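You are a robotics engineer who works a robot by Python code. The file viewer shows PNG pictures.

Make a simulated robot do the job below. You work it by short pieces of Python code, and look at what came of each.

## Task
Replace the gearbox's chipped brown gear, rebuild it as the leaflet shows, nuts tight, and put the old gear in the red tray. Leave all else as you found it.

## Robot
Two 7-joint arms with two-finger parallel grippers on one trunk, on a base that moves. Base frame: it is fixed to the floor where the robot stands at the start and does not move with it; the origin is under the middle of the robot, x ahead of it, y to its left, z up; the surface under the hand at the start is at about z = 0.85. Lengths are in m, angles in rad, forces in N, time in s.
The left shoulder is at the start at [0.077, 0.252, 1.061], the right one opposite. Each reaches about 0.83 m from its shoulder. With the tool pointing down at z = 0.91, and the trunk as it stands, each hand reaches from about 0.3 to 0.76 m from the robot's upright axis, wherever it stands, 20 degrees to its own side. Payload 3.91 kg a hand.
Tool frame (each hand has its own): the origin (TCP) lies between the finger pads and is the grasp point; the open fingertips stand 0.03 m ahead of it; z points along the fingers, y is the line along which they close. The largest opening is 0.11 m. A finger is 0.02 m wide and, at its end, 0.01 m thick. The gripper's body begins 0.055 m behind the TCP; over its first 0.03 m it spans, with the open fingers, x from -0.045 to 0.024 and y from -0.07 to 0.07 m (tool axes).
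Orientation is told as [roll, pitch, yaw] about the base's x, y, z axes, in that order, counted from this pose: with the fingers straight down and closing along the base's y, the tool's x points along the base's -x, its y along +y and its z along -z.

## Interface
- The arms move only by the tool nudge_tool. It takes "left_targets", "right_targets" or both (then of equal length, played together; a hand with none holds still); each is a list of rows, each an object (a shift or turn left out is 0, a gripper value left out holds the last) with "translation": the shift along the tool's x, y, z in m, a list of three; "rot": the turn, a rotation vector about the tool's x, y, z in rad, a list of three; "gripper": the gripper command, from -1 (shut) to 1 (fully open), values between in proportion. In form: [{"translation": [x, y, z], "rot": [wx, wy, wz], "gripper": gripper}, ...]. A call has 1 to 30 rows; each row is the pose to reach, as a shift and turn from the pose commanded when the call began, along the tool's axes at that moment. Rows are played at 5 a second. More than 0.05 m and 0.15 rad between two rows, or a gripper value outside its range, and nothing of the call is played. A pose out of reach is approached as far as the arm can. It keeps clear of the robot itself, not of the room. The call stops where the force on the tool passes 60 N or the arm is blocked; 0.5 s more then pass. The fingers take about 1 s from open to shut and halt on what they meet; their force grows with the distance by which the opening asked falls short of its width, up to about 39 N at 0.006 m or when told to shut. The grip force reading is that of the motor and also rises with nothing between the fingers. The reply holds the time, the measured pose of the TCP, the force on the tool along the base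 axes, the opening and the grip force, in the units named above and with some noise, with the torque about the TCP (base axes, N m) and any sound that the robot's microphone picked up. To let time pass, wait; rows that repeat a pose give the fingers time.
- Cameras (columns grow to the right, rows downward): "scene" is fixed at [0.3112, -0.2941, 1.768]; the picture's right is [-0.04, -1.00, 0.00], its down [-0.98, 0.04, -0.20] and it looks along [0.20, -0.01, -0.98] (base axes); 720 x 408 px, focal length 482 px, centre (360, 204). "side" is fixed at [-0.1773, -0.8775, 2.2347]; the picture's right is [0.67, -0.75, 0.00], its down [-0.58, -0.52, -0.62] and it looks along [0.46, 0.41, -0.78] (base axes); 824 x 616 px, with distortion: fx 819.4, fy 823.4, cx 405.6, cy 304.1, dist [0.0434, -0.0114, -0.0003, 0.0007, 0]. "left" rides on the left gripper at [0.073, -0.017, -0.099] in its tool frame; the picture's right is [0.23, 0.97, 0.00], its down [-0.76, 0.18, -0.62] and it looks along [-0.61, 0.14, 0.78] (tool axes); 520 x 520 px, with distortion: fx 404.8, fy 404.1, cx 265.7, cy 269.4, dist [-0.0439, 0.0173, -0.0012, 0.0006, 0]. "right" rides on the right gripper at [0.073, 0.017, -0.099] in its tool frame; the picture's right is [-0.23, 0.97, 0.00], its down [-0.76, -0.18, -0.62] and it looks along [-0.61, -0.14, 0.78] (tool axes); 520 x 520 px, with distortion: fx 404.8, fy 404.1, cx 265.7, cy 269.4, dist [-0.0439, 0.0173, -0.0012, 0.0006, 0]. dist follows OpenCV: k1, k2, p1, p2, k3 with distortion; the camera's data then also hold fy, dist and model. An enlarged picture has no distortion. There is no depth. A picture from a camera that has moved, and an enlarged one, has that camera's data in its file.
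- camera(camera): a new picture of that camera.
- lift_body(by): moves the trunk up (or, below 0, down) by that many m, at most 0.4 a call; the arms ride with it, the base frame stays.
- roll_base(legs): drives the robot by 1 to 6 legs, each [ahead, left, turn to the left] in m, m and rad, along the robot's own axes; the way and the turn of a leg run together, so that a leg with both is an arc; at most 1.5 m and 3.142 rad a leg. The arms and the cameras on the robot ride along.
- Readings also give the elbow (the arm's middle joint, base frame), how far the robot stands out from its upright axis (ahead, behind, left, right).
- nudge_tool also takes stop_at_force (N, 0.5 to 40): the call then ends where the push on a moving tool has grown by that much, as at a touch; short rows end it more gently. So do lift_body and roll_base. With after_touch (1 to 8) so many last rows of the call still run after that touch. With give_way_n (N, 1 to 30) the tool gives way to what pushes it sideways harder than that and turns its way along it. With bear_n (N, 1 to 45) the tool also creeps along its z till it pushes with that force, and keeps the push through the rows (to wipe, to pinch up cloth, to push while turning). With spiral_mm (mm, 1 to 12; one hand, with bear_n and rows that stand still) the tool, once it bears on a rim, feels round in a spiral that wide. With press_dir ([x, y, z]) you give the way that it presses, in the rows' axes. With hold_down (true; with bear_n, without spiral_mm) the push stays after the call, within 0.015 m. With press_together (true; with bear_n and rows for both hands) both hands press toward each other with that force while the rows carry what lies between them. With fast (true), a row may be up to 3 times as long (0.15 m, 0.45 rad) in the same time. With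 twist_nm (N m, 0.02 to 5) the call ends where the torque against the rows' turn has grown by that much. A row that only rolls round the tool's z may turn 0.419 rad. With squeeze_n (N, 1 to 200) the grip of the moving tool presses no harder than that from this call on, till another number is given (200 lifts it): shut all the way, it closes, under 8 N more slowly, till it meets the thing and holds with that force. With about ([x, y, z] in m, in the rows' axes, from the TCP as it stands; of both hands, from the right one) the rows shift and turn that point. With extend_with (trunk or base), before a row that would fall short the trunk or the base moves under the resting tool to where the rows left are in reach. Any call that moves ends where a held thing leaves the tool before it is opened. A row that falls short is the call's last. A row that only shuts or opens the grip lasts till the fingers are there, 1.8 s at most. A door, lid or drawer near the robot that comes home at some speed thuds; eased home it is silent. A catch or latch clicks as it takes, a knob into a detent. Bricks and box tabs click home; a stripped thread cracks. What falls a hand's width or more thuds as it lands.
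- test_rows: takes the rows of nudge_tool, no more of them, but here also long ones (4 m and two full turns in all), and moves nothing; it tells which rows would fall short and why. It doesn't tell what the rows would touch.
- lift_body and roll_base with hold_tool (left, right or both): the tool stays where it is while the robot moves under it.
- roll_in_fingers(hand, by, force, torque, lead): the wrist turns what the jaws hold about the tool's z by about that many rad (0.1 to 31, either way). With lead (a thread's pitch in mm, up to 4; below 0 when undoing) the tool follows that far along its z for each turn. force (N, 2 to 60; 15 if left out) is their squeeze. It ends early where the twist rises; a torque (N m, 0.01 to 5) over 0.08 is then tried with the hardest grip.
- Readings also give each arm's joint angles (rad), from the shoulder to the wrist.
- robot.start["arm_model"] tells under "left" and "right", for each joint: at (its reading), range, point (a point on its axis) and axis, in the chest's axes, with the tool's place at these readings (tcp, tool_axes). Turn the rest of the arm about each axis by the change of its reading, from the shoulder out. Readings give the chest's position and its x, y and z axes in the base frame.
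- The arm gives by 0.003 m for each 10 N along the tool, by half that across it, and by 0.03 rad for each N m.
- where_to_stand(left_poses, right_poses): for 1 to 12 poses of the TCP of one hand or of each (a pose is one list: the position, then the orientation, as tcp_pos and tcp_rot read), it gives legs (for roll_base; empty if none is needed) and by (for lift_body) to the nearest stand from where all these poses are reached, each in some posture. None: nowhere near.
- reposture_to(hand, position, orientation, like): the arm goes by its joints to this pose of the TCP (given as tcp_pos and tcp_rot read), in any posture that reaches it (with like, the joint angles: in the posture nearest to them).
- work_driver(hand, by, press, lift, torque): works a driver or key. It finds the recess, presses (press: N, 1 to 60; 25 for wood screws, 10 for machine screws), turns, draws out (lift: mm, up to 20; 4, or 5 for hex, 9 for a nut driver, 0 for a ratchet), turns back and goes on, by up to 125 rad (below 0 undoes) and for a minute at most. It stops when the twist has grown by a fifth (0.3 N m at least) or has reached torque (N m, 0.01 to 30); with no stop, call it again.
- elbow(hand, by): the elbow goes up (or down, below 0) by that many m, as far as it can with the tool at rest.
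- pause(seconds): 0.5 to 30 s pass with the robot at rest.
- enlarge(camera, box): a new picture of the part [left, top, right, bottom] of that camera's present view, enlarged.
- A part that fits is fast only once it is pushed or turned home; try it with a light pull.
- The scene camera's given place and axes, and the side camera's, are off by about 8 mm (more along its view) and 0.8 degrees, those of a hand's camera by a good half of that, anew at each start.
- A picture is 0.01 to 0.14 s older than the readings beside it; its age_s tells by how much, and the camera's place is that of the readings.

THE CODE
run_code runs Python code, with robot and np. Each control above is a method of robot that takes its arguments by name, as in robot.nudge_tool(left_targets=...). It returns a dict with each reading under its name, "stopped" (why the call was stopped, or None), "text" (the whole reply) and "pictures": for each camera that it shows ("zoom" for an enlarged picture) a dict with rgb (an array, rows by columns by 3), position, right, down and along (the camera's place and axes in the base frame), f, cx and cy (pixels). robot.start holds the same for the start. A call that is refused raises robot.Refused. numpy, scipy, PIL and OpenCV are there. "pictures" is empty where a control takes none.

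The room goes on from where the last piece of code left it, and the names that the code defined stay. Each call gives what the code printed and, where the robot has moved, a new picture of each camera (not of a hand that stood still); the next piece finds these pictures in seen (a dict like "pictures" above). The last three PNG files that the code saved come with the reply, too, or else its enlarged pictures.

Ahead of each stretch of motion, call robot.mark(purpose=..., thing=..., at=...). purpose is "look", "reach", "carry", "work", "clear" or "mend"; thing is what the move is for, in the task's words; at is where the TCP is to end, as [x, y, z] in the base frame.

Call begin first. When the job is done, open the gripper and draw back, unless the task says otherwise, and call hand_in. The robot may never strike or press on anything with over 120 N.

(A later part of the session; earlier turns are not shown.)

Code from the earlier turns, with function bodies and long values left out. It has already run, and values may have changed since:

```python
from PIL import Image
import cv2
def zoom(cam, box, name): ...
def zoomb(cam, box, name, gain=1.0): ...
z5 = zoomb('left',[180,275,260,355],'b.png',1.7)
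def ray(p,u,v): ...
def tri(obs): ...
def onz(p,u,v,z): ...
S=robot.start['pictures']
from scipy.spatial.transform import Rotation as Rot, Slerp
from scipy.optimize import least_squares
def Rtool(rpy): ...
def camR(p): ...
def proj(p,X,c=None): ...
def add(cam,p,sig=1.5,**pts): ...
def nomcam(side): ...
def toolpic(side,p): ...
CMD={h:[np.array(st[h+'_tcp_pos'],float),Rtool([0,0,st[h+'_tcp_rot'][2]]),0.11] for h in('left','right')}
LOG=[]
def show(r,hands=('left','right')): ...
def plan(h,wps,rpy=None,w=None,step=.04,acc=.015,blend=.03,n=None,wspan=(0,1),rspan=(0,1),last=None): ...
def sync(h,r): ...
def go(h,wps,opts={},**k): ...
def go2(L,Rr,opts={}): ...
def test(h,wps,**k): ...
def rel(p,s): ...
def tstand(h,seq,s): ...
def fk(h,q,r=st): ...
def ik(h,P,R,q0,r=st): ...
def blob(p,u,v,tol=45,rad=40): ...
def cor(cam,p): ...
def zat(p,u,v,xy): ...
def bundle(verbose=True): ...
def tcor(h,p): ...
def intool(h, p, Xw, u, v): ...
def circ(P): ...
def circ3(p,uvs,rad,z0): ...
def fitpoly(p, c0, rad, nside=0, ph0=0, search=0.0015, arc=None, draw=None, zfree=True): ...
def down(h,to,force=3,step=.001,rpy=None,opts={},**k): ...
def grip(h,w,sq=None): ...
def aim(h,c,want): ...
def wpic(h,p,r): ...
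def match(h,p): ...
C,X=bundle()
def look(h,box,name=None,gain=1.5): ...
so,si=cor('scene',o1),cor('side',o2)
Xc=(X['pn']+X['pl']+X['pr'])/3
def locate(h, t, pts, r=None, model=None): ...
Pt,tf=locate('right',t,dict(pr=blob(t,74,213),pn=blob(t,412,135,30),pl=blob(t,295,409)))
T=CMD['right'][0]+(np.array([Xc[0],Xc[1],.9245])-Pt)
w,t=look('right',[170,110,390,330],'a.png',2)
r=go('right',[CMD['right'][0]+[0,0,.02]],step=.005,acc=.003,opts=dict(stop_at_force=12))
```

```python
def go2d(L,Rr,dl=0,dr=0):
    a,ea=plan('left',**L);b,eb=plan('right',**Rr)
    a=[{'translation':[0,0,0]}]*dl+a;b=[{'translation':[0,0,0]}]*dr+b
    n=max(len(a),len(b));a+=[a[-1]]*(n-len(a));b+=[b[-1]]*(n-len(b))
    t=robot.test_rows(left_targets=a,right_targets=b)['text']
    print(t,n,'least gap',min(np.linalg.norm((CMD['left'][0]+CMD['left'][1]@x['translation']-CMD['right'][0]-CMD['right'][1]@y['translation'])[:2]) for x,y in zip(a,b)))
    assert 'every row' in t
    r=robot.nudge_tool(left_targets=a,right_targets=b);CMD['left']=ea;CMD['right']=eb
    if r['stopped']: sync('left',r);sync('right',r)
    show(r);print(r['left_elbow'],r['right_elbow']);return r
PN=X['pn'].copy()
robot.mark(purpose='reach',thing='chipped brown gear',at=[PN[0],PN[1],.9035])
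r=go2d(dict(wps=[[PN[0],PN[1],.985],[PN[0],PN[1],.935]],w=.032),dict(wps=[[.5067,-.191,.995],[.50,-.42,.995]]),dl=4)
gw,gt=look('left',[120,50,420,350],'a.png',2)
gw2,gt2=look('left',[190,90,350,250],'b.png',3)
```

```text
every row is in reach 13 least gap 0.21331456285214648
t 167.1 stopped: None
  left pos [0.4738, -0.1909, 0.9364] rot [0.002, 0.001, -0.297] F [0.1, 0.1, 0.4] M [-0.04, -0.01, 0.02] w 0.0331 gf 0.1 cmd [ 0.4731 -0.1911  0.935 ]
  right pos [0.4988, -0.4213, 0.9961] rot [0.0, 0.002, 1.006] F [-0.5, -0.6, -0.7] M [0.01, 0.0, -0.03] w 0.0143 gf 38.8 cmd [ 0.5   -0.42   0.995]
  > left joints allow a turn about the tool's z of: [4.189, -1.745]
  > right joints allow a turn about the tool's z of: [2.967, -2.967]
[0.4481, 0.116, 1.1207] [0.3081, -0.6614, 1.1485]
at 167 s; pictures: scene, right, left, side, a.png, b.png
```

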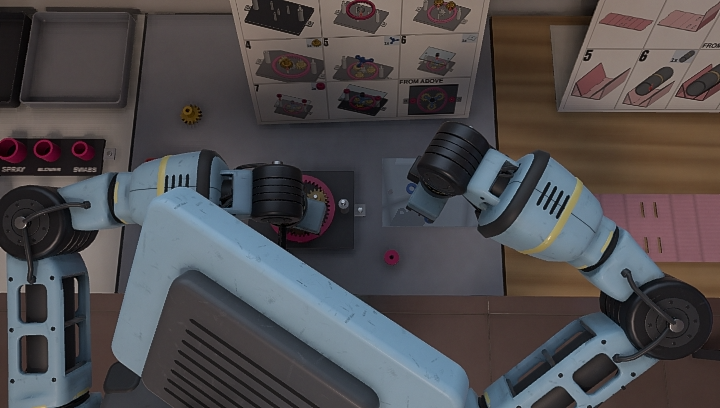

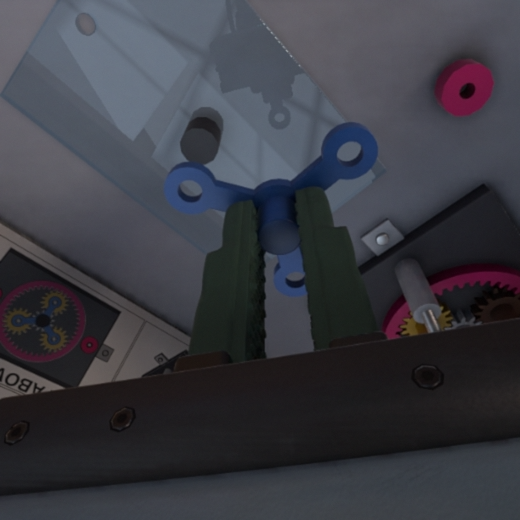

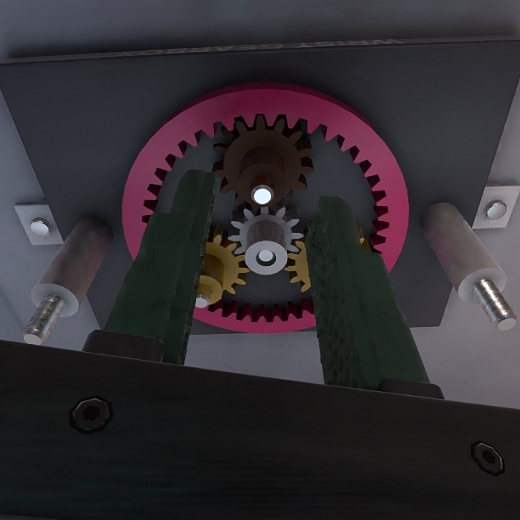

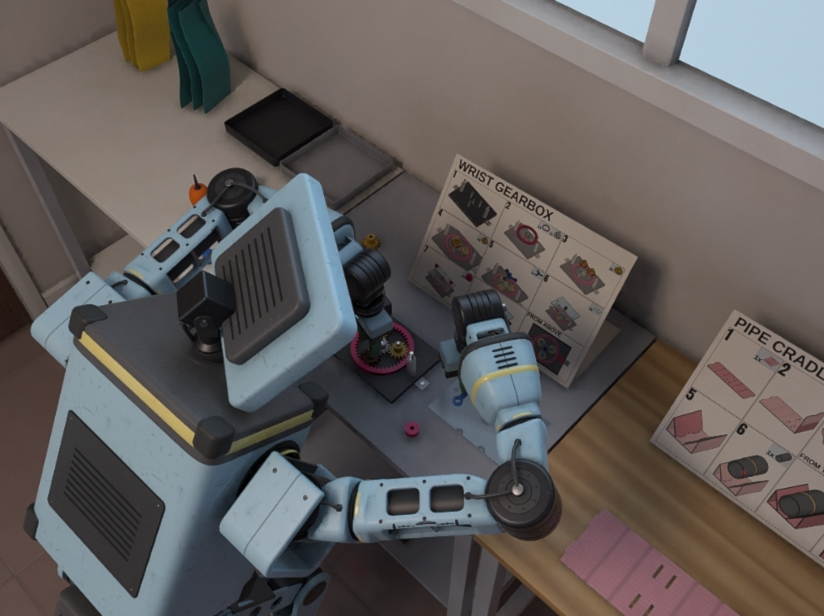

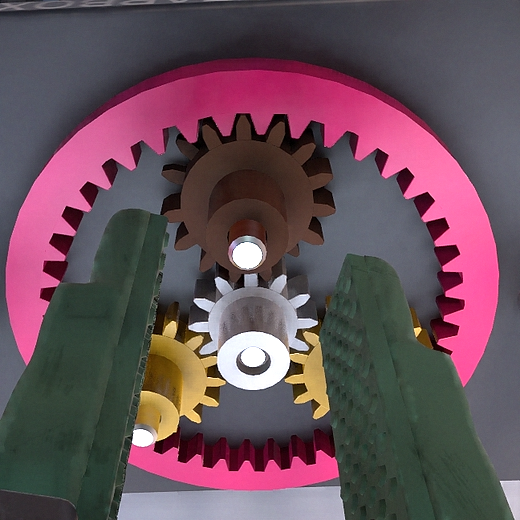

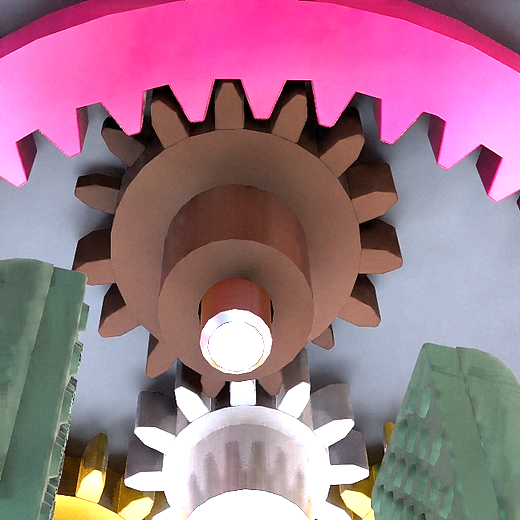

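```python
fw,ft=look('left',[0,0,520,520])
def seek(h,w,t,names,tol=45):
    return {n:blob(t,*proj(w,X[n])[0],tol) for n in names}
pts=seek('left',fw,ft,['pn','ls','rs'],35)
Pt,tf=locate('left',ft,pts)
def sighted(t,tf):
    # the tool-frame picture as a base-frame picture, by the sighted pose
    o=tf([0,0,0]);M=np.array([tf(e)-o for e in np.eye(3)]);q=dict(t)
    q.update(position=M@(t['position']-o),right=M@t['right'],down=M@t['down'],along=M@t['along']);return q
def topview(p,c,z,half,n=800,gain=2):
    g=np.linspace(half,-half,n);yy,xx=np.meshgrid(g,g);W=np.c_[c[0]+xx.ravel(),c[1]+yy.ravel(),np.full(n*n,z)]
    uv=(proj(p,W)-.5).astype(np.float32).reshape(n,n,2)
    return np.clip(cv2.remap(p['rgb'],uv[...,0],uv[...,1],cv2.INTER_CUBIC)*float(gain),0,255).astype(np.uint8)
def phase(p,c,z,uvs,n):
    d=np.array([onz(p,u,v,z)[:2]-c[:2] for u,v in uvs]);a=np.arctan2(d[:,1],d[:,0]);m=np.degrees(np.angle(np.exp(1j*n*a).mean())/n)%(360/n)
    print('r',np.linalg.norm(d,axis=1),'a',(np.degrees(a)%(360/n)).round(1),'mean %.2f'%m);return m
g2s=sighted(gt2,tf);gs=sighted(gt,tf)
print('pn in tool',tf(PN),'proj',proj(g2s,PN))
phase(g2s,PN,.870,[(229,84),(299,96),(160,101),(361,137),(396,196),(401,263),(377,323),(76,194),(75,268),(101,335)],16)
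phase(g2s,Xc,.870,[(197,121),(262,119),(327,126),(389,142),(446,168),(133,133),(72,155),(19,185)],44)
phase(g2s,Xc,.870,[(178,389),(242,380),(305,384),(351,424),(367,473),(137,431),(127,482)],12)
Image.fromarray(topview(gs,Xc,.870,.068)).save('a.png')
Image.fromarray(topview(so,Xc,.870,.068)).save('b.png')
fitpoly(gs,[Xc[0],Xc[1],.870],.064,search=.001,arc=[(70,130),(230,290),(-10,25)])
print('sun pin',zat(gs,253,357,Xc),'sun hub',zat(gs,253,361,Xc))
fitpoly(g2s,[PN[0],PN[1],.885],.009,search=.001,zfree=False)
```

```text
blob (262, 193) -> 262.7 196.9 161
blob (502, 319) -> 494.1 322.1 3281
blob (36, 334) -> 50.9 326.2 533
tcp by sight [ 0.4691 -0.1924  0.9419] dyaw 0.0174 res [ 4.2  0.1 -1.9 -2.8 -2.2  2.8]
pn in tool [-0.0036  0.0023  0.0471] proj [[250.232  346.9989]]
r [0.0224 0.0217 0.0229 0.0211 0.0206 0.0203 0.0201 0.0235 0.0229 0.0231] a [ 2.6  2.5  2.1 22.4 19.9 16.3 12.7 20.2  0.4  3.6] mean 0.10
r [0.0522 0.0519 0.0518 0.0518 0.0517 0.0524 0.0527 0.0529] a [4.3 3.7 3.  2.2 1.4 5.  5.8 6.3] mean 4.04
r [0.0176 0.0155 0.0165 0.0163 0.0169 0.0182 0.0187] a [ 3.6  2.3  0.2 26.7 25.6  3.4  1.7] mean 0.64
fit: at given z [ 0.5062 -0.1914  0.87  ] r 0.06450 | by size [ 0.5054 -0.1914  0.8712] phase 0.0 med err mm 0.096
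sun pin [ 0.507  -0.1934  0.8864] sun hub [ 0.507  -0.1934  0.8881]
fit: at given z [ 0.4736 -0.1912  0.885 ] r 0.00829 | by size [ 0.4799 -0.1915  0.8725] phase 0.0 med err mm 0.136
at 167 s; pictures: a.png, b.png
```

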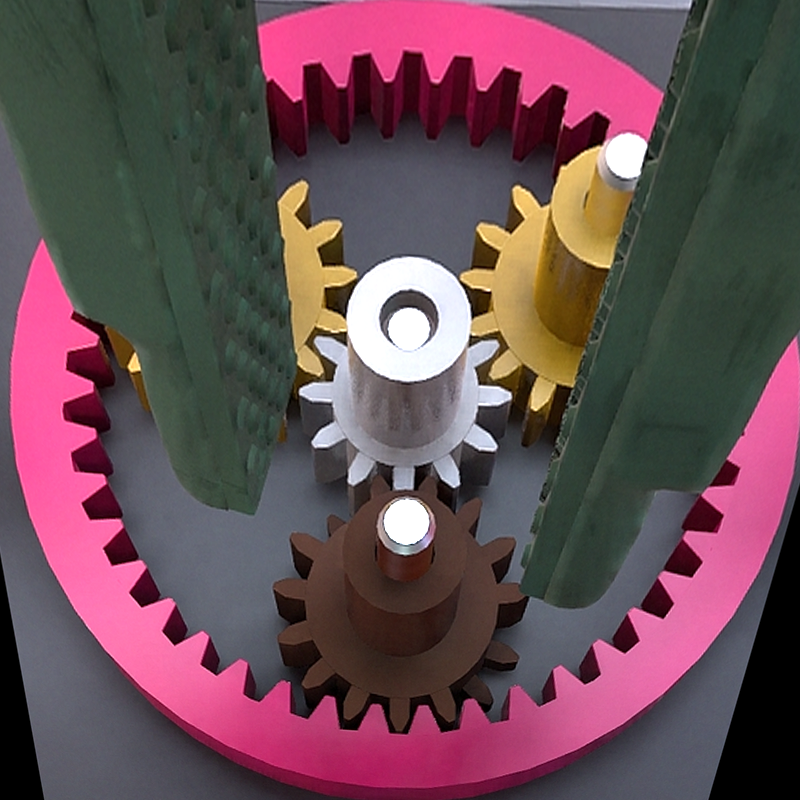

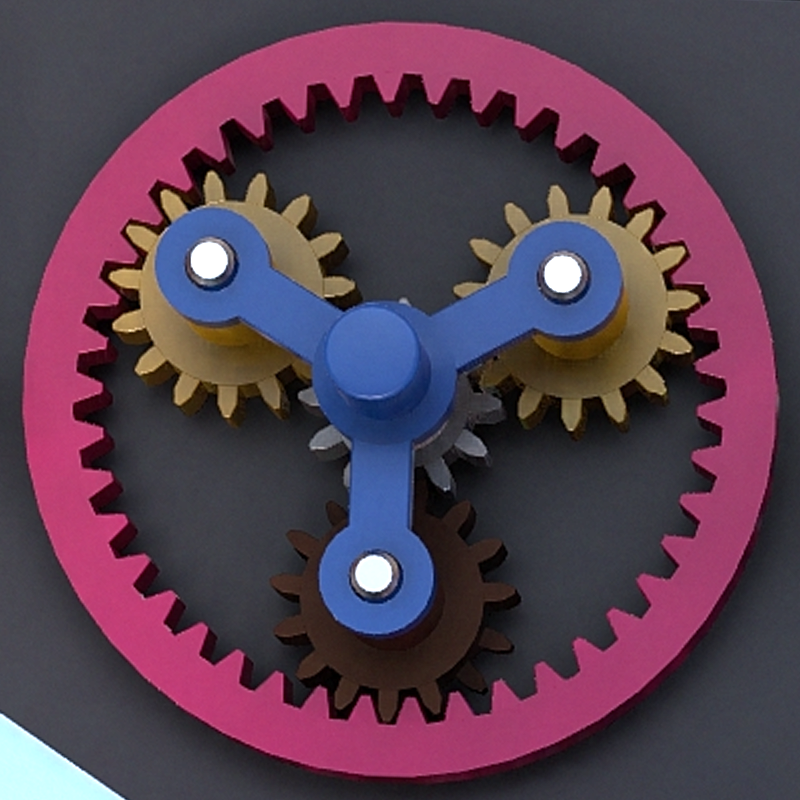

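```python
import io,contextlib
def quiet(f,*a,**k):
    with contextlib.redirect_stdout(io.StringIO()): return f(*a,**k)
def boxat(h,Xt,half=44):
    p=cor(h,toolpic(h,S[h]));q=(np.array(Xt)-p['position'])@camR(p)
    K=np.array([[p['f'],0,p['cx']],[0,p['fy'],p['cy']],[0,0,1]]);u,v=cv2.projectPoints(q[None],np.zeros(3),np.zeros(3),K,np.array(p['dist']))[0].ravel()
    u=int(np.clip(u,half,520-half));v=int(np.clip(v,half,520-half));return [u-half,v-half,u+half,v+half]
def disc(t,Xt,rad,srch=.003):
    # centre of a level bright disc near Xt (tool frame), by template and then edges
    n=241;half=rad+srch+.001;tv=topview(t,Xt,Xt[2],half,n,1).astype(np.float32);g=cv2.GaussianBlur(tv,(0,0),1.2)
    gx=cv2.Sobel(g,cv2.CV_32F,1,0);gy=cv2.Sobel(g,cv2.CV_32F,0,1);px=2*half/(n-1);a=np.linspace(0,2*np.pi,72,endpoint=False);m=int(srch/px);sc=0
    for b in a:
        du,dv=int(round(rad/px*np.cos(b))),int(round(rad/px*np.sin(b)));sl=np.s_[n//2-m+dv:n//2+m+dv+1,n//2-m+du:n//2+m+du+1]
        sc=sc+np.sqrt(np.linalg.norm(gx[sl]*np.cos(b)+gy[sl]*np.sin(b),axis=2))
    iv,iu=np.unravel_index(sc.argmax(),sc.shape);c=np.array([Xt[0]-(iv-m)*px,Xt[1]-(iu-m)*px,Xt[2]])
    c,_=quiet(fitpoly,t,c,rad,search=.0003,zfree=False)
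    o=np.clip(t['rgb']*1.5,0,255).astype(np.uint8).copy()
    for u,v in proj(t,c+rad*np.c_[np.cos(a),np.sin(a),0*a])[::2]:cv2.circle(o,(int(u),int(v)),2,(0,255,0),-1)
    return c,o
def sight(h,names,name='c.png'):
    r=LOG[-1];R=Rtool(r[h+'_tcp_rot']);P=np.array(r[h+'_tcp_pos']);pts={};ims=[];t0=None
    for n in names:
        Xt=R.T@(X[n]-P);w,t=look(h,boxat(h,Xt));c,o=disc(t,Xt,.003);t0=t0 or t;pts[n]=proj(t0,c)[0];ims.append(cv2.resize(o,(400,400)))
    Image.fromarray(np.hstack(ims)).save(name)
    return locate(h,t0,pts)
Pt,tf=sight('left',['pn','ls','rs'])
g2s=sighted(gt2,tf);gs=sighted(gt,tf)
print('pn in tool',tf(PN),'proj',proj(g2s,PN))
phB=phase(g2s,PN,.870,[(229,84),(299,96),(160,101),(361,137),(396,196),(401,263),(377,323),(76,194),(75,268),(101,335)],15)
phR=phase(g2s,Xc,.870,[(197,121),(262,119),(327,126),(389,142),(446,168),(133,133),(72,155),(19,185)],42)
phS=phase(g2s,Xc,.870,[(178,389),(242,380),(305,384),(351,424),(367,473),(137,431),(127,482)],12)
fitpoly(gs,[Xc[0],Xc[1],.870],.064,search=.001,arc=[(70,130),(230,290),(-10,25)])
print('sun pin',zat(gs,253,357,Xc),'sun hub',zat(gs,253,361,Xc))
fitpoly(g2s,[PN[0],PN[1],.886],.009,search=.001,zfree=False,draw='a.png')
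```

```text
tcp by sight [ 0.473  -0.191   0.9353] dyaw 0.0008 res [ 1.4 -2.8 -1.5  0.5  0.1  2.2]
pn in tool [-0.0002 -0.0001  0.0404] proj [[236.6719 345.0672]]
r [0.0205 0.0205 0.0206 0.0207 0.0209 0.021  0.021  0.0209 0.0205 0.0213] a [ 9.6 10.4  8.9  9.4  9.3  8.9  8.8  4.8  8.  11. ] mean 8.97
r [0.0505 0.0504 0.0504 0.0505 0.0505 0.0506 0.0506 0.0507] a [2.3 2.1 1.9 1.7 1.4 2.5 2.9 3. ] mean 2.20
r [0.0168 0.0154 0.0167 0.0167 0.0172 0.0168 0.017 ] a [28.9 27.7 27.4 25.9 26.7 29.3 29. ] mean 27.85
fit: at given z [ 0.5076 -0.1923  0.87  ] r 0.06450 | by size [ 0.5068 -0.1923  0.8712] phase 0.0 med err mm 0.064
sun pin [ 0.507  -0.1924  0.8849] sun hub [ 0.507  -0.1924  0.8866]
fit: at given z [ 0.4737 -0.1911  0.886 ] r 0.00908 | by size [ 0.4731 -0.1911  0.8873] phase 0.0 med err mm 0.025
at 167 s; pictures: c.png, a.png
```

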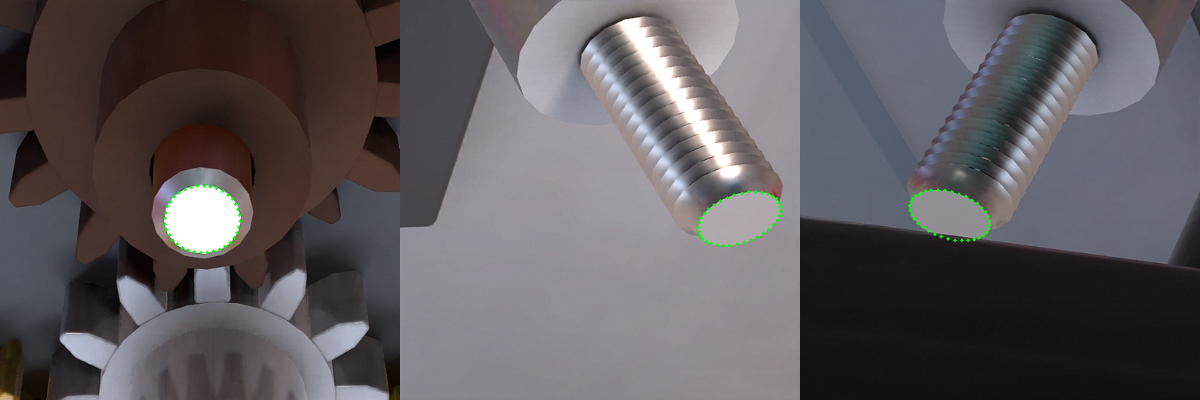

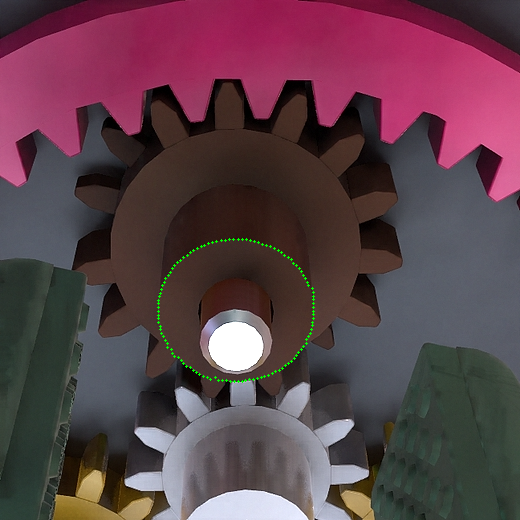

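```python
T=CMD['left'][0]+(np.array([PN[0],PN[1],.9045])-Pt);print(T)
r=go('left',[T],acc=.007)
Pt2,tf2=sight('left',['pn'],'a.png');print(tf2(PN))
w,t=look('left',[180,120,350,290]);c,_=fitpoly(t,[0,0,.0175],.009,search=.0015)
if np.hypot(*c[:2])<.0012:
    r=grip('left',0);GEAR=[CMD['left'][0].copy(),CMD['left'][1].copy(),r]
    bw0,bt0=look('left',[180,120,350,290],'a.png',2.5);fitpoly(bt0,[0,0,.0175],.009,search=.0015)
    robot.mark(purpose='carry',thing='chipped brown gear',at=[.546,.045,.897])
    r=go('left',[CMD['left'][0]+[0,0,.042]],step=.005,acc=.003,opts=dict(stop_at_force=15))
    bw1,bt1=look('left',[120,50,420,350],'b.png',2.5)
    _=zoomb('side',[335,300,450,400],'c.png',1.7)
```

```text
[ 0.4733 -0.1911  0.9042]
t 168.2 stopped: None
  left pos [0.4751, -0.191, 0.9044] rot [0.002, 0.001, -0.297] F [-0.3, -0.1, -0.5] M [0.0, 0.04, -0.03] w 0.0331 gf 0.0 cmd [ 0.4733 -0.1911  0.9042]
  > left joints allow a turn about the tool's z of: [4.189, -1.745]
tcp by sight [ 0.4741 -0.191   0.9037] dyaw -0.0000 res [-0. -0.]
[ 0.0009 -0.0004  0.0089]
fit: at given z [ 0.0005 -0.0003  0.0175] r 0.00898 | by size [ 0.0004 -0.0002  0.0177] phase 0.0 med err mm 0.030
t 169.0 stopped: None
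  left pos [0.4751, -0.1911, 0.9045] rot [0.002, 0.001, -0.297] F [0.5, 0.1, 0.2] M [0.02, 0.0, 0.02] w 0.0171 gf 39.3 cmd [ 0.4733 -0.1911  0.9042]
  > left joints allow a turn about the tool's z of: [4.189, -1.745]
fit: at given z [0.0006 0.0001 0.0175] r 0.00896 | by size [0.0003 0.0002 0.0179] phase 0.0 med err mm 0.057
t 171.4 stopped: None
  left pos [0.475, -0.192, 0.9463] rot [0.002, 0.003, -0.297] F [-0.6, -0.3, -1.2] M [0.03, -0.02, 0.01] w 0.0171 gf 39.4 cmd [ 0.4733 -0.1911  0.9462]
  > left joints allow a turn about the tool's z of: [4.189, -1.745]
at 171 s; pictures: scene, left, side, a.png, b.png, c.png
```

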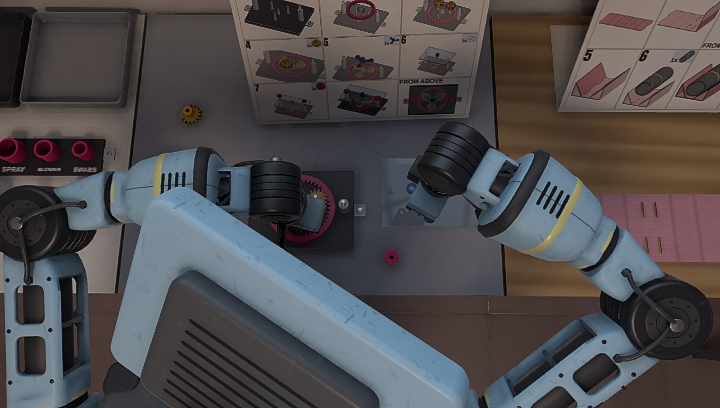

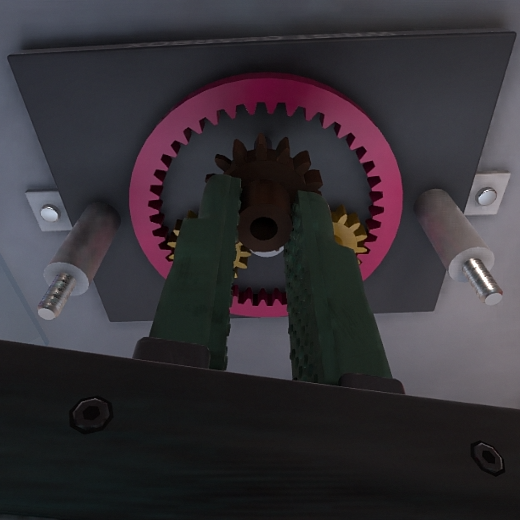

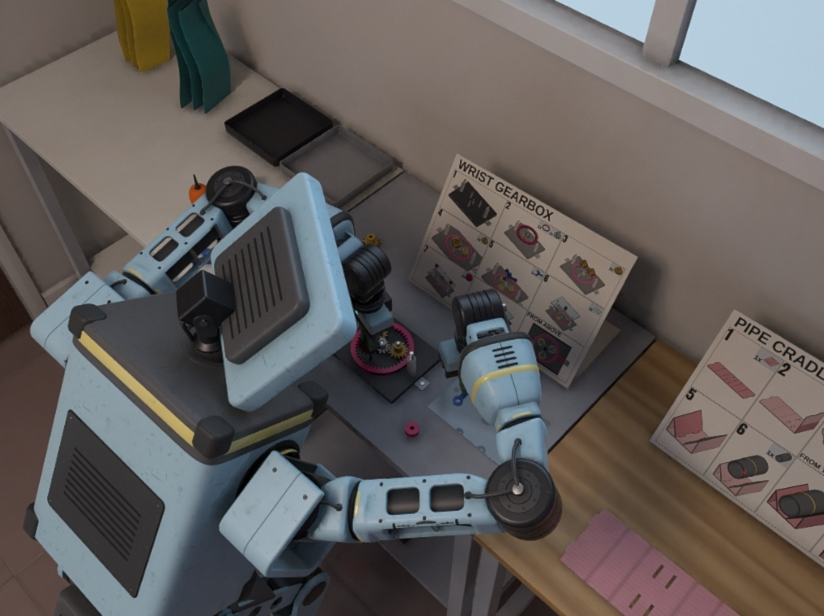

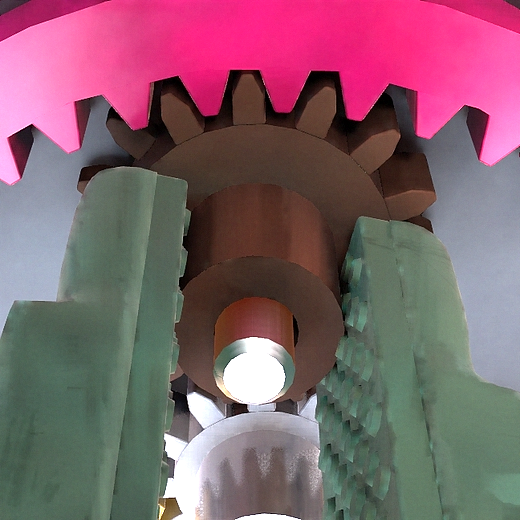

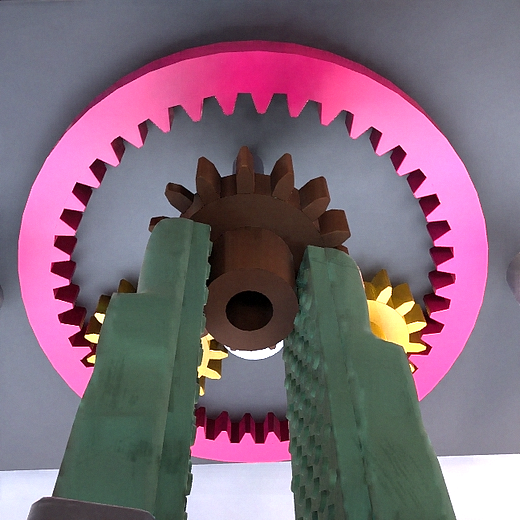

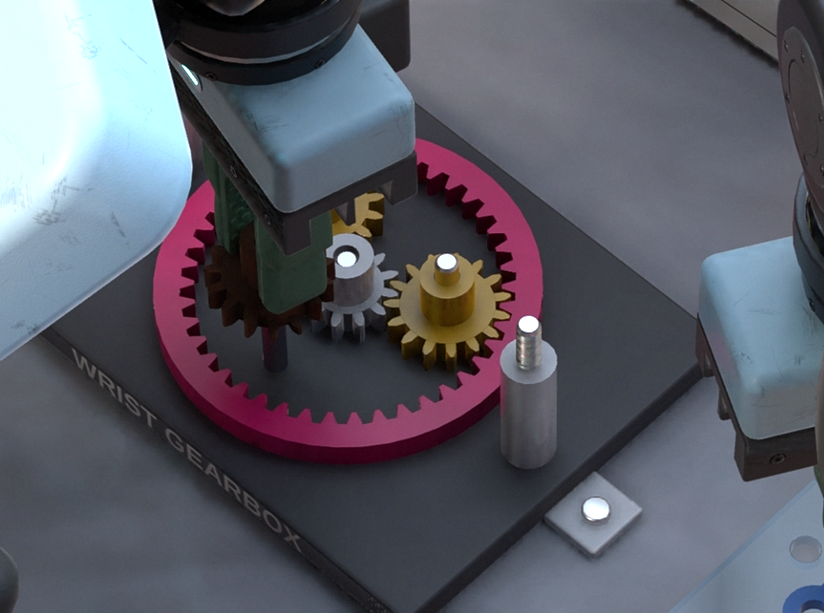

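```python
P=CMD['left'][0]
r=go('left',[[P[0],P[1],1.0],[.546,.044,1.0],[.546,.044,.902]],blend=.035);print(r['left_elbow'])
if not r['stopped']:
    r=down('left',[.546,.044,.890])
_=look('left',[60,0,460,400],'a.png')
sp=cor('scene',zoomb('scene',[160,85,222,145],'b.png',2))
Image.fromarray(np.hstack([topview(sp,X['spare'],.860,.026,500),topview(cor('left',match('left',z5)),X['spare'],.860,.026,500)])).save('c.png')
```

```text
t 174.2 stopped: None
  left pos [0.5469, 0.0422, 0.9008] rot [0.002, 0.001, -0.297] F [0.5, 0.0, -0.1] M [-0.03, 0.01, -0.01] w 0.0171 gf 38.6 cmd [0.546 0.044 0.902]
  > left joints allow a turn about the tool's z of: [3.665, -2.094]
[0.382, 0.3046, 1.0841]
t 176.4 stopped: stopped in row 8 (left hand): the force on the tool changed by as much as was asked; the commanded pose now lies on the row's line, as far along as the tool got
  left pos [0.5457, 0.0443, 0.8969] rot [0.002, 0.001, -0.297] F [0.3, 0.5, 0.3] M [-0.01, 0.0, -0.05] w 0.0171 gf 38.9 cmd [0.5457 0.0443 0.8969]
  > left joints allow a turn about the tool's z of: [3.665, -2.094]
  > stopped in row 8 (left hand): the force on the tool changed by as much as was asked; the commanded pose now lies on the row's line, as far along as the tool got
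at 176 s; pictures: scene, left, side, a.png, b.png, c.png
```

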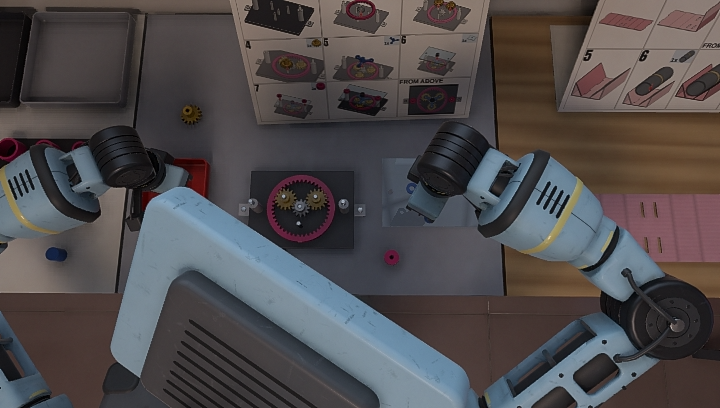

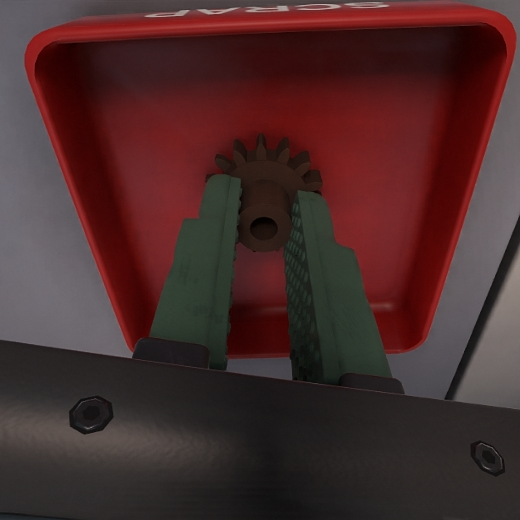

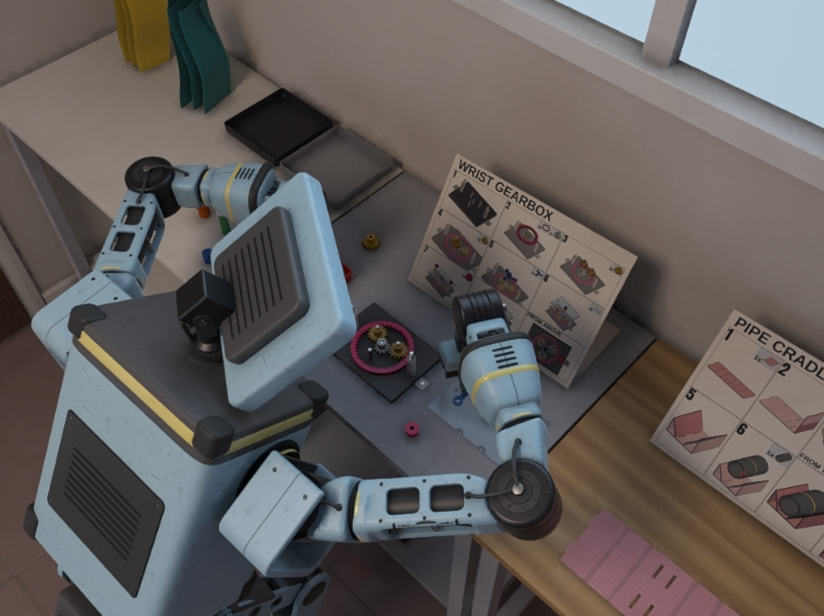

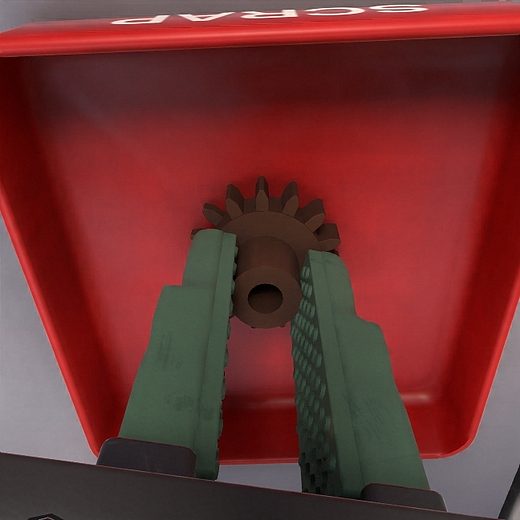

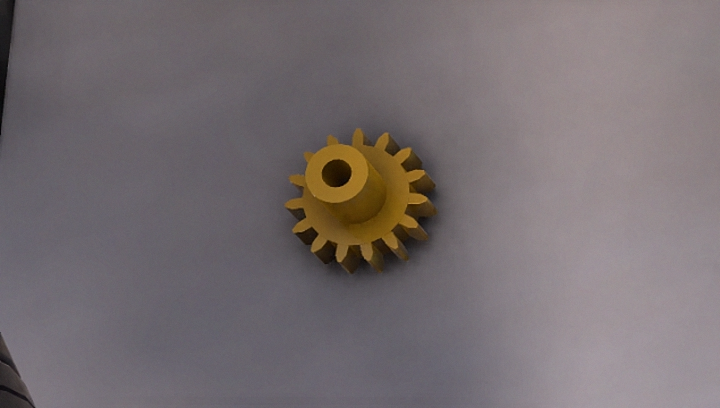

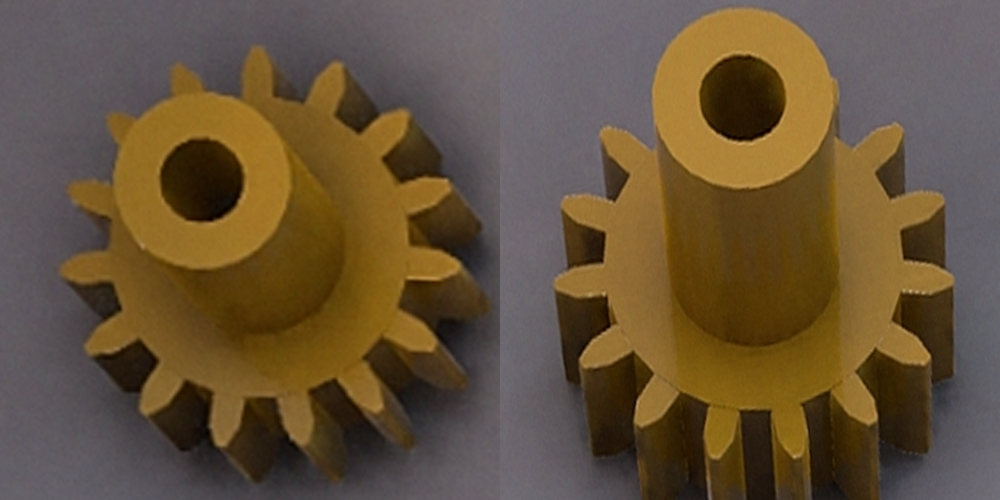

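```python
o3=cor('scene',robot.enlarge(camera='scene',box=[262,172,342,246])['pictures']['zoom'])
Image.fromarray(topview(o3,Xc,.871,.068)).save('c.png')
robot.mark(purpose='clear',thing='chipped brown gear',at=[.546,.044,.95])
CMD['left'][1]=Rtool([0,0,-.3])
grip('left',.033)
SP=X['spare']
robot.mark(purpose='reach',thing='new gear',at=[SP[0],SP[1],.8935])
r=go('left',[[.546,.044,.96],[SP[0],SP[1],.96],[SP[0],SP[1],.918]],rpy=[0,0,-.031],rspan=(.2,.9),blend=.025);print(r['left_elbow'])
w,t=look('left',[180,90,350,260],'a.png',2)
cS,_=fitpoly(t,[0,0,.042],.009,search=.003,draw='b.png')
```

```text
t 176.9 stopped: None
  left pos [0.5456, 0.0443, 0.8969] rot [0.002, 0.001, -0.297] F [0.5, -0.6, 0.4] M [0.0, 0.0, 0.0] w 0.0331 gf 0.0 cmd [0.5457 0.0443 0.8969]
  > left joints allow a turn about the tool's z of: [3.665, -2.094]
t 179.1 stopped: None
  left pos [0.7088, 0.029, 0.9194] rot [-0.002, 0.003, -0.033] F [-0.8, 0.0, 0.0] M [-0.01, -0.03, 0.02] w 0.0331 gf 0.1 cmd [0.7081 0.0287 0.918 ]
  > left joints allow a turn about the tool's z of: [3.491, -2.443]
[0.4446, 0.179, 1.0869]
fit: at given z [0.0007 0.0019 0.042 ] r 0.00725 | by size [-0.0154  0.006   0.0736] phase 0.0 med err mm 0.369
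at 179 s; pictures: scene, left, side, c.png, a.png, b.png
```

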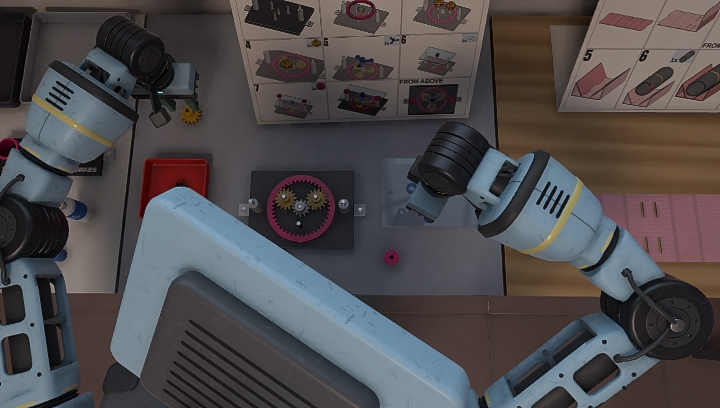

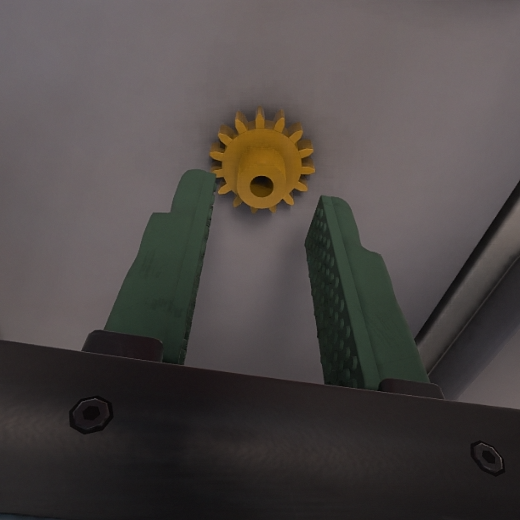

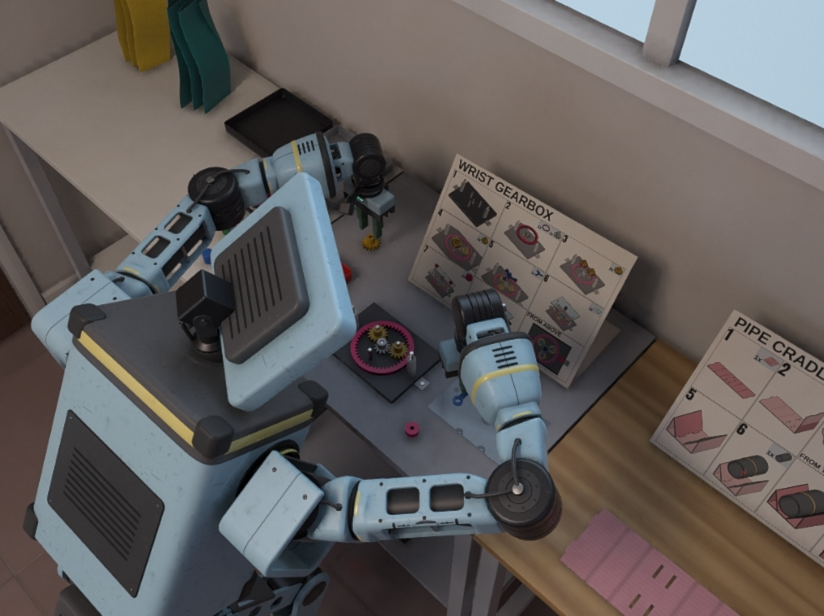

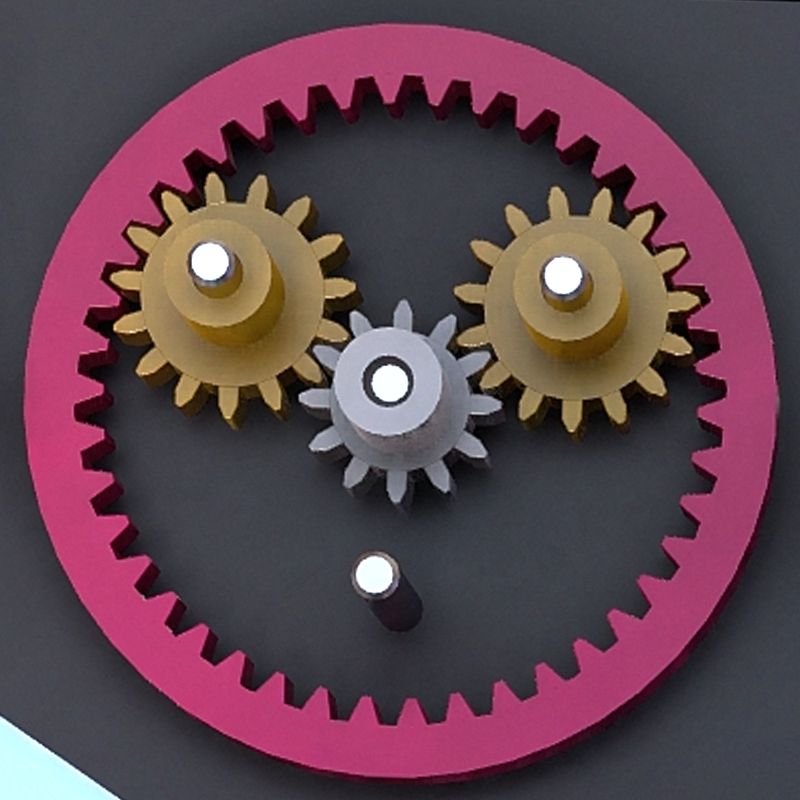

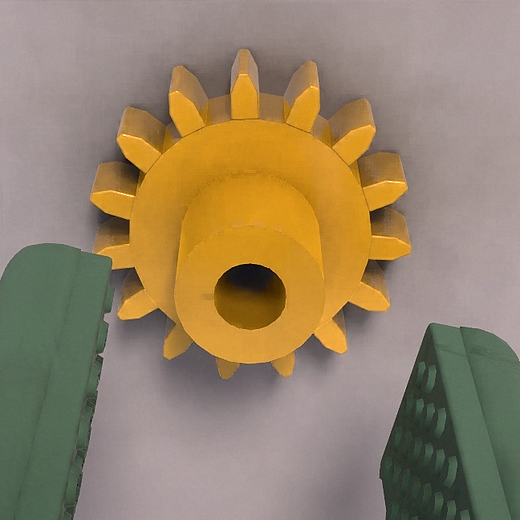

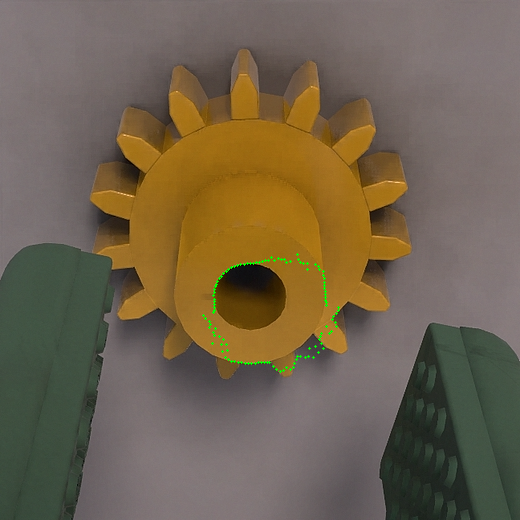

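```python
tips=[(245,73),(315,87),(373,128),(406,187),(411,250),(389,307),(344,352),(286,376),(224,377),(166,356),(120,317),(91,197),(118,136),(173,92)]
cT,rT,sd=circ3(t,tips,.0208,.058);print(cT,rT,sd)
print('brown',circ3(gt2,[(229,84),(299,96),(160,101),(361,137),(396,196),(401,263),(377,323),(76,194),(75,268),(101,335),(149,377),(329,347)],.0208,.0642))
fitpoly(t,onz(t,250,297,.042),.0043,search=.0006,zfree=False)
cS,_=fitpoly(t,onz(t,250,297,.042),.009,search=.0004,draw='b.png')
fitpoly(bt1,onz(bt1,249,311,.0178),.0043,search=.0006,zfree=False)
phase(t,cT,cT[2],tips,15)
phase(gt2,tf(PN+[0,0,-.0238]),.0642,[(229,84),(299,96),(160,101),(361,137),(396,196),(401,263),(377,323),(75,268),(101,335)],15)
```

```text
[ 0.0019 -0.0009  0.0593] 0.020616662678531184 7.224734838541034e-05
brown (array([-0.0007, -0.0002,  0.0663]), np.float64(0.02051910469040047), np.float64(0.0007326208705755197))
fit: at given z [ 0.0024 -0.001   0.042 ] r 0.00426 | by size [ 0.0018 -0.0009  0.0433] phase 0.0 med err mm 0.012
fit: at given z [ 0.0024 -0.001   0.042 ] r 0.00887 | by size [ 0.0014 -0.0008  0.044 ] phase 0.0 med err mm 0.025
fit: at given z [0.0004 0.0001 0.0178] r 0.00433 | by size [0.0008 0.     0.0171] phase 0.0 med err mm 0.033
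r [0.0209 0.0207 0.0207 0.0207 0.0209 0.0209 0.0209 0.0208 0.0208 0.0207
 0.0208 0.0208 0.0209 0.0208] a [ 9.9  9.4  9.7 10.   9.7  9.2  9.8 10.   9.9  9.8  9.1  9.2  9.2  9.3] mean 9.60
r [0.0209 0.0208 0.0209 0.0209 0.0209 0.0208 0.0206 0.0203 0.0209] a [ 9.5  8.2 10.7  8.7  8.4  8.8  9.  12.3  9.1] mean 9.37
at 179 s; pictures: b.png
```

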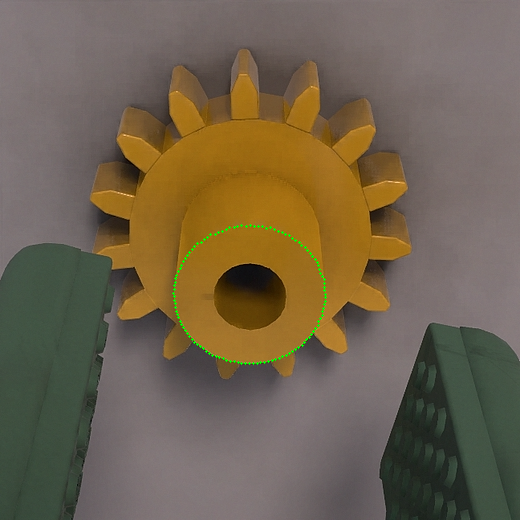

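```python
T=aim('left',[.0018,-.0009,.0433],[0,0,.0177]);print(T)
r=go('left',[T],acc=.007)
w,t=look('left',[180,120,350,290],'a.png',2);c,_=disc(t,np.array([0,0,.0177]),.0043);print(c)
if np.hypot(*c[:2])<.0018:
    r=grip('left',0)
    w,t=look('left',[180,120,350,290],'a.png',2);c,_=disc(t,np.array([0,0,.0177]),.0043);print(c)
    if .015<r['left_gripper_width']<.019:
        robot.mark(purpose='carry',thing='new gear',at=[PN[0],PN[1],.9045])
        G=GEAR[0]
        r=go('left',[[T[0],T[1],1.0],[G[0],G[1],1.005],[G[0],G[1],.945]],rpy=[0,0,-.3],rspan=(.15,.85),blend=.04);print(r['left_elbow'])
        Pt,tf=sight('left',['ls','rs']);print('pin in tool',tf(PN))
        nw,nt=look('left',[180,90,350,260],'b.png',2);c,_=disc(nt,np.array([0,0,.0177]),.0043);print(c)
        fitpoly(nt,c,.009,search=.0004)
        _=zoomb('side',[335,300,450,400],'a.png',1.7)
```

```text
[0.7063 0.0279 0.8924]
t 180.1 stopped: None
  left pos [0.7075, 0.0284, 0.8917] rot [-0.002, 0.002, -0.033] F [-0.5, 0.8, -0.5] M [-0.01, 0.03, -0.01] w 0.0331 gf 0.1 cmd [0.7063 0.0279 0.8924]
  > left joints allow a turn about the tool's z of: [3.491, -2.443]
[-0.0014  0.0004  0.0177]
t 180.9 stopped: None
  left pos [0.7075, 0.0283, 0.8916] rot [-0.002, 0.002, -0.033] F [-0.2, 0.8, -0.4] M [-0.02, 0.0, -0.03] w 0.0171 gf 39.3 cmd [0.7063 0.0279 0.8924]
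  > left joints allow a turn about the tool's z of: [3.491, -2.443]
[-0.0014  0.0002  0.0177]
t 184.1 stopped: None
  left pos [0.4746, -0.1928, 0.9433] rot [0.001, 0.002, -0.295] F [0.1, -0.3, -1.7] M [0.0, 0.02, 0.01] w 0.0171 gf 38.9 cmd [ 0.4733 -0.1911  0.945 ]
  > left joints allow a turn about the tool's z of: [4.189, -1.745]
[0.4473, 0.1147, 1.1139]
tcp by sight [ 0.4743 -0.1919  0.9448] dyaw 0.0004 res [ 0.  0. -0.  0.]
pin in tool [0.0013 0.0004 0.05  ]
[-0.0014  0.0002  0.0177]
fit: at given z [-0.0014  0.0002  0.0177] r 0.00905 | by size [-0.001   0.0001  0.0171] phase 0.0 med err mm 0.034
at 184 s; pictures: scene, left, side, c.png, b.png, a.png
```

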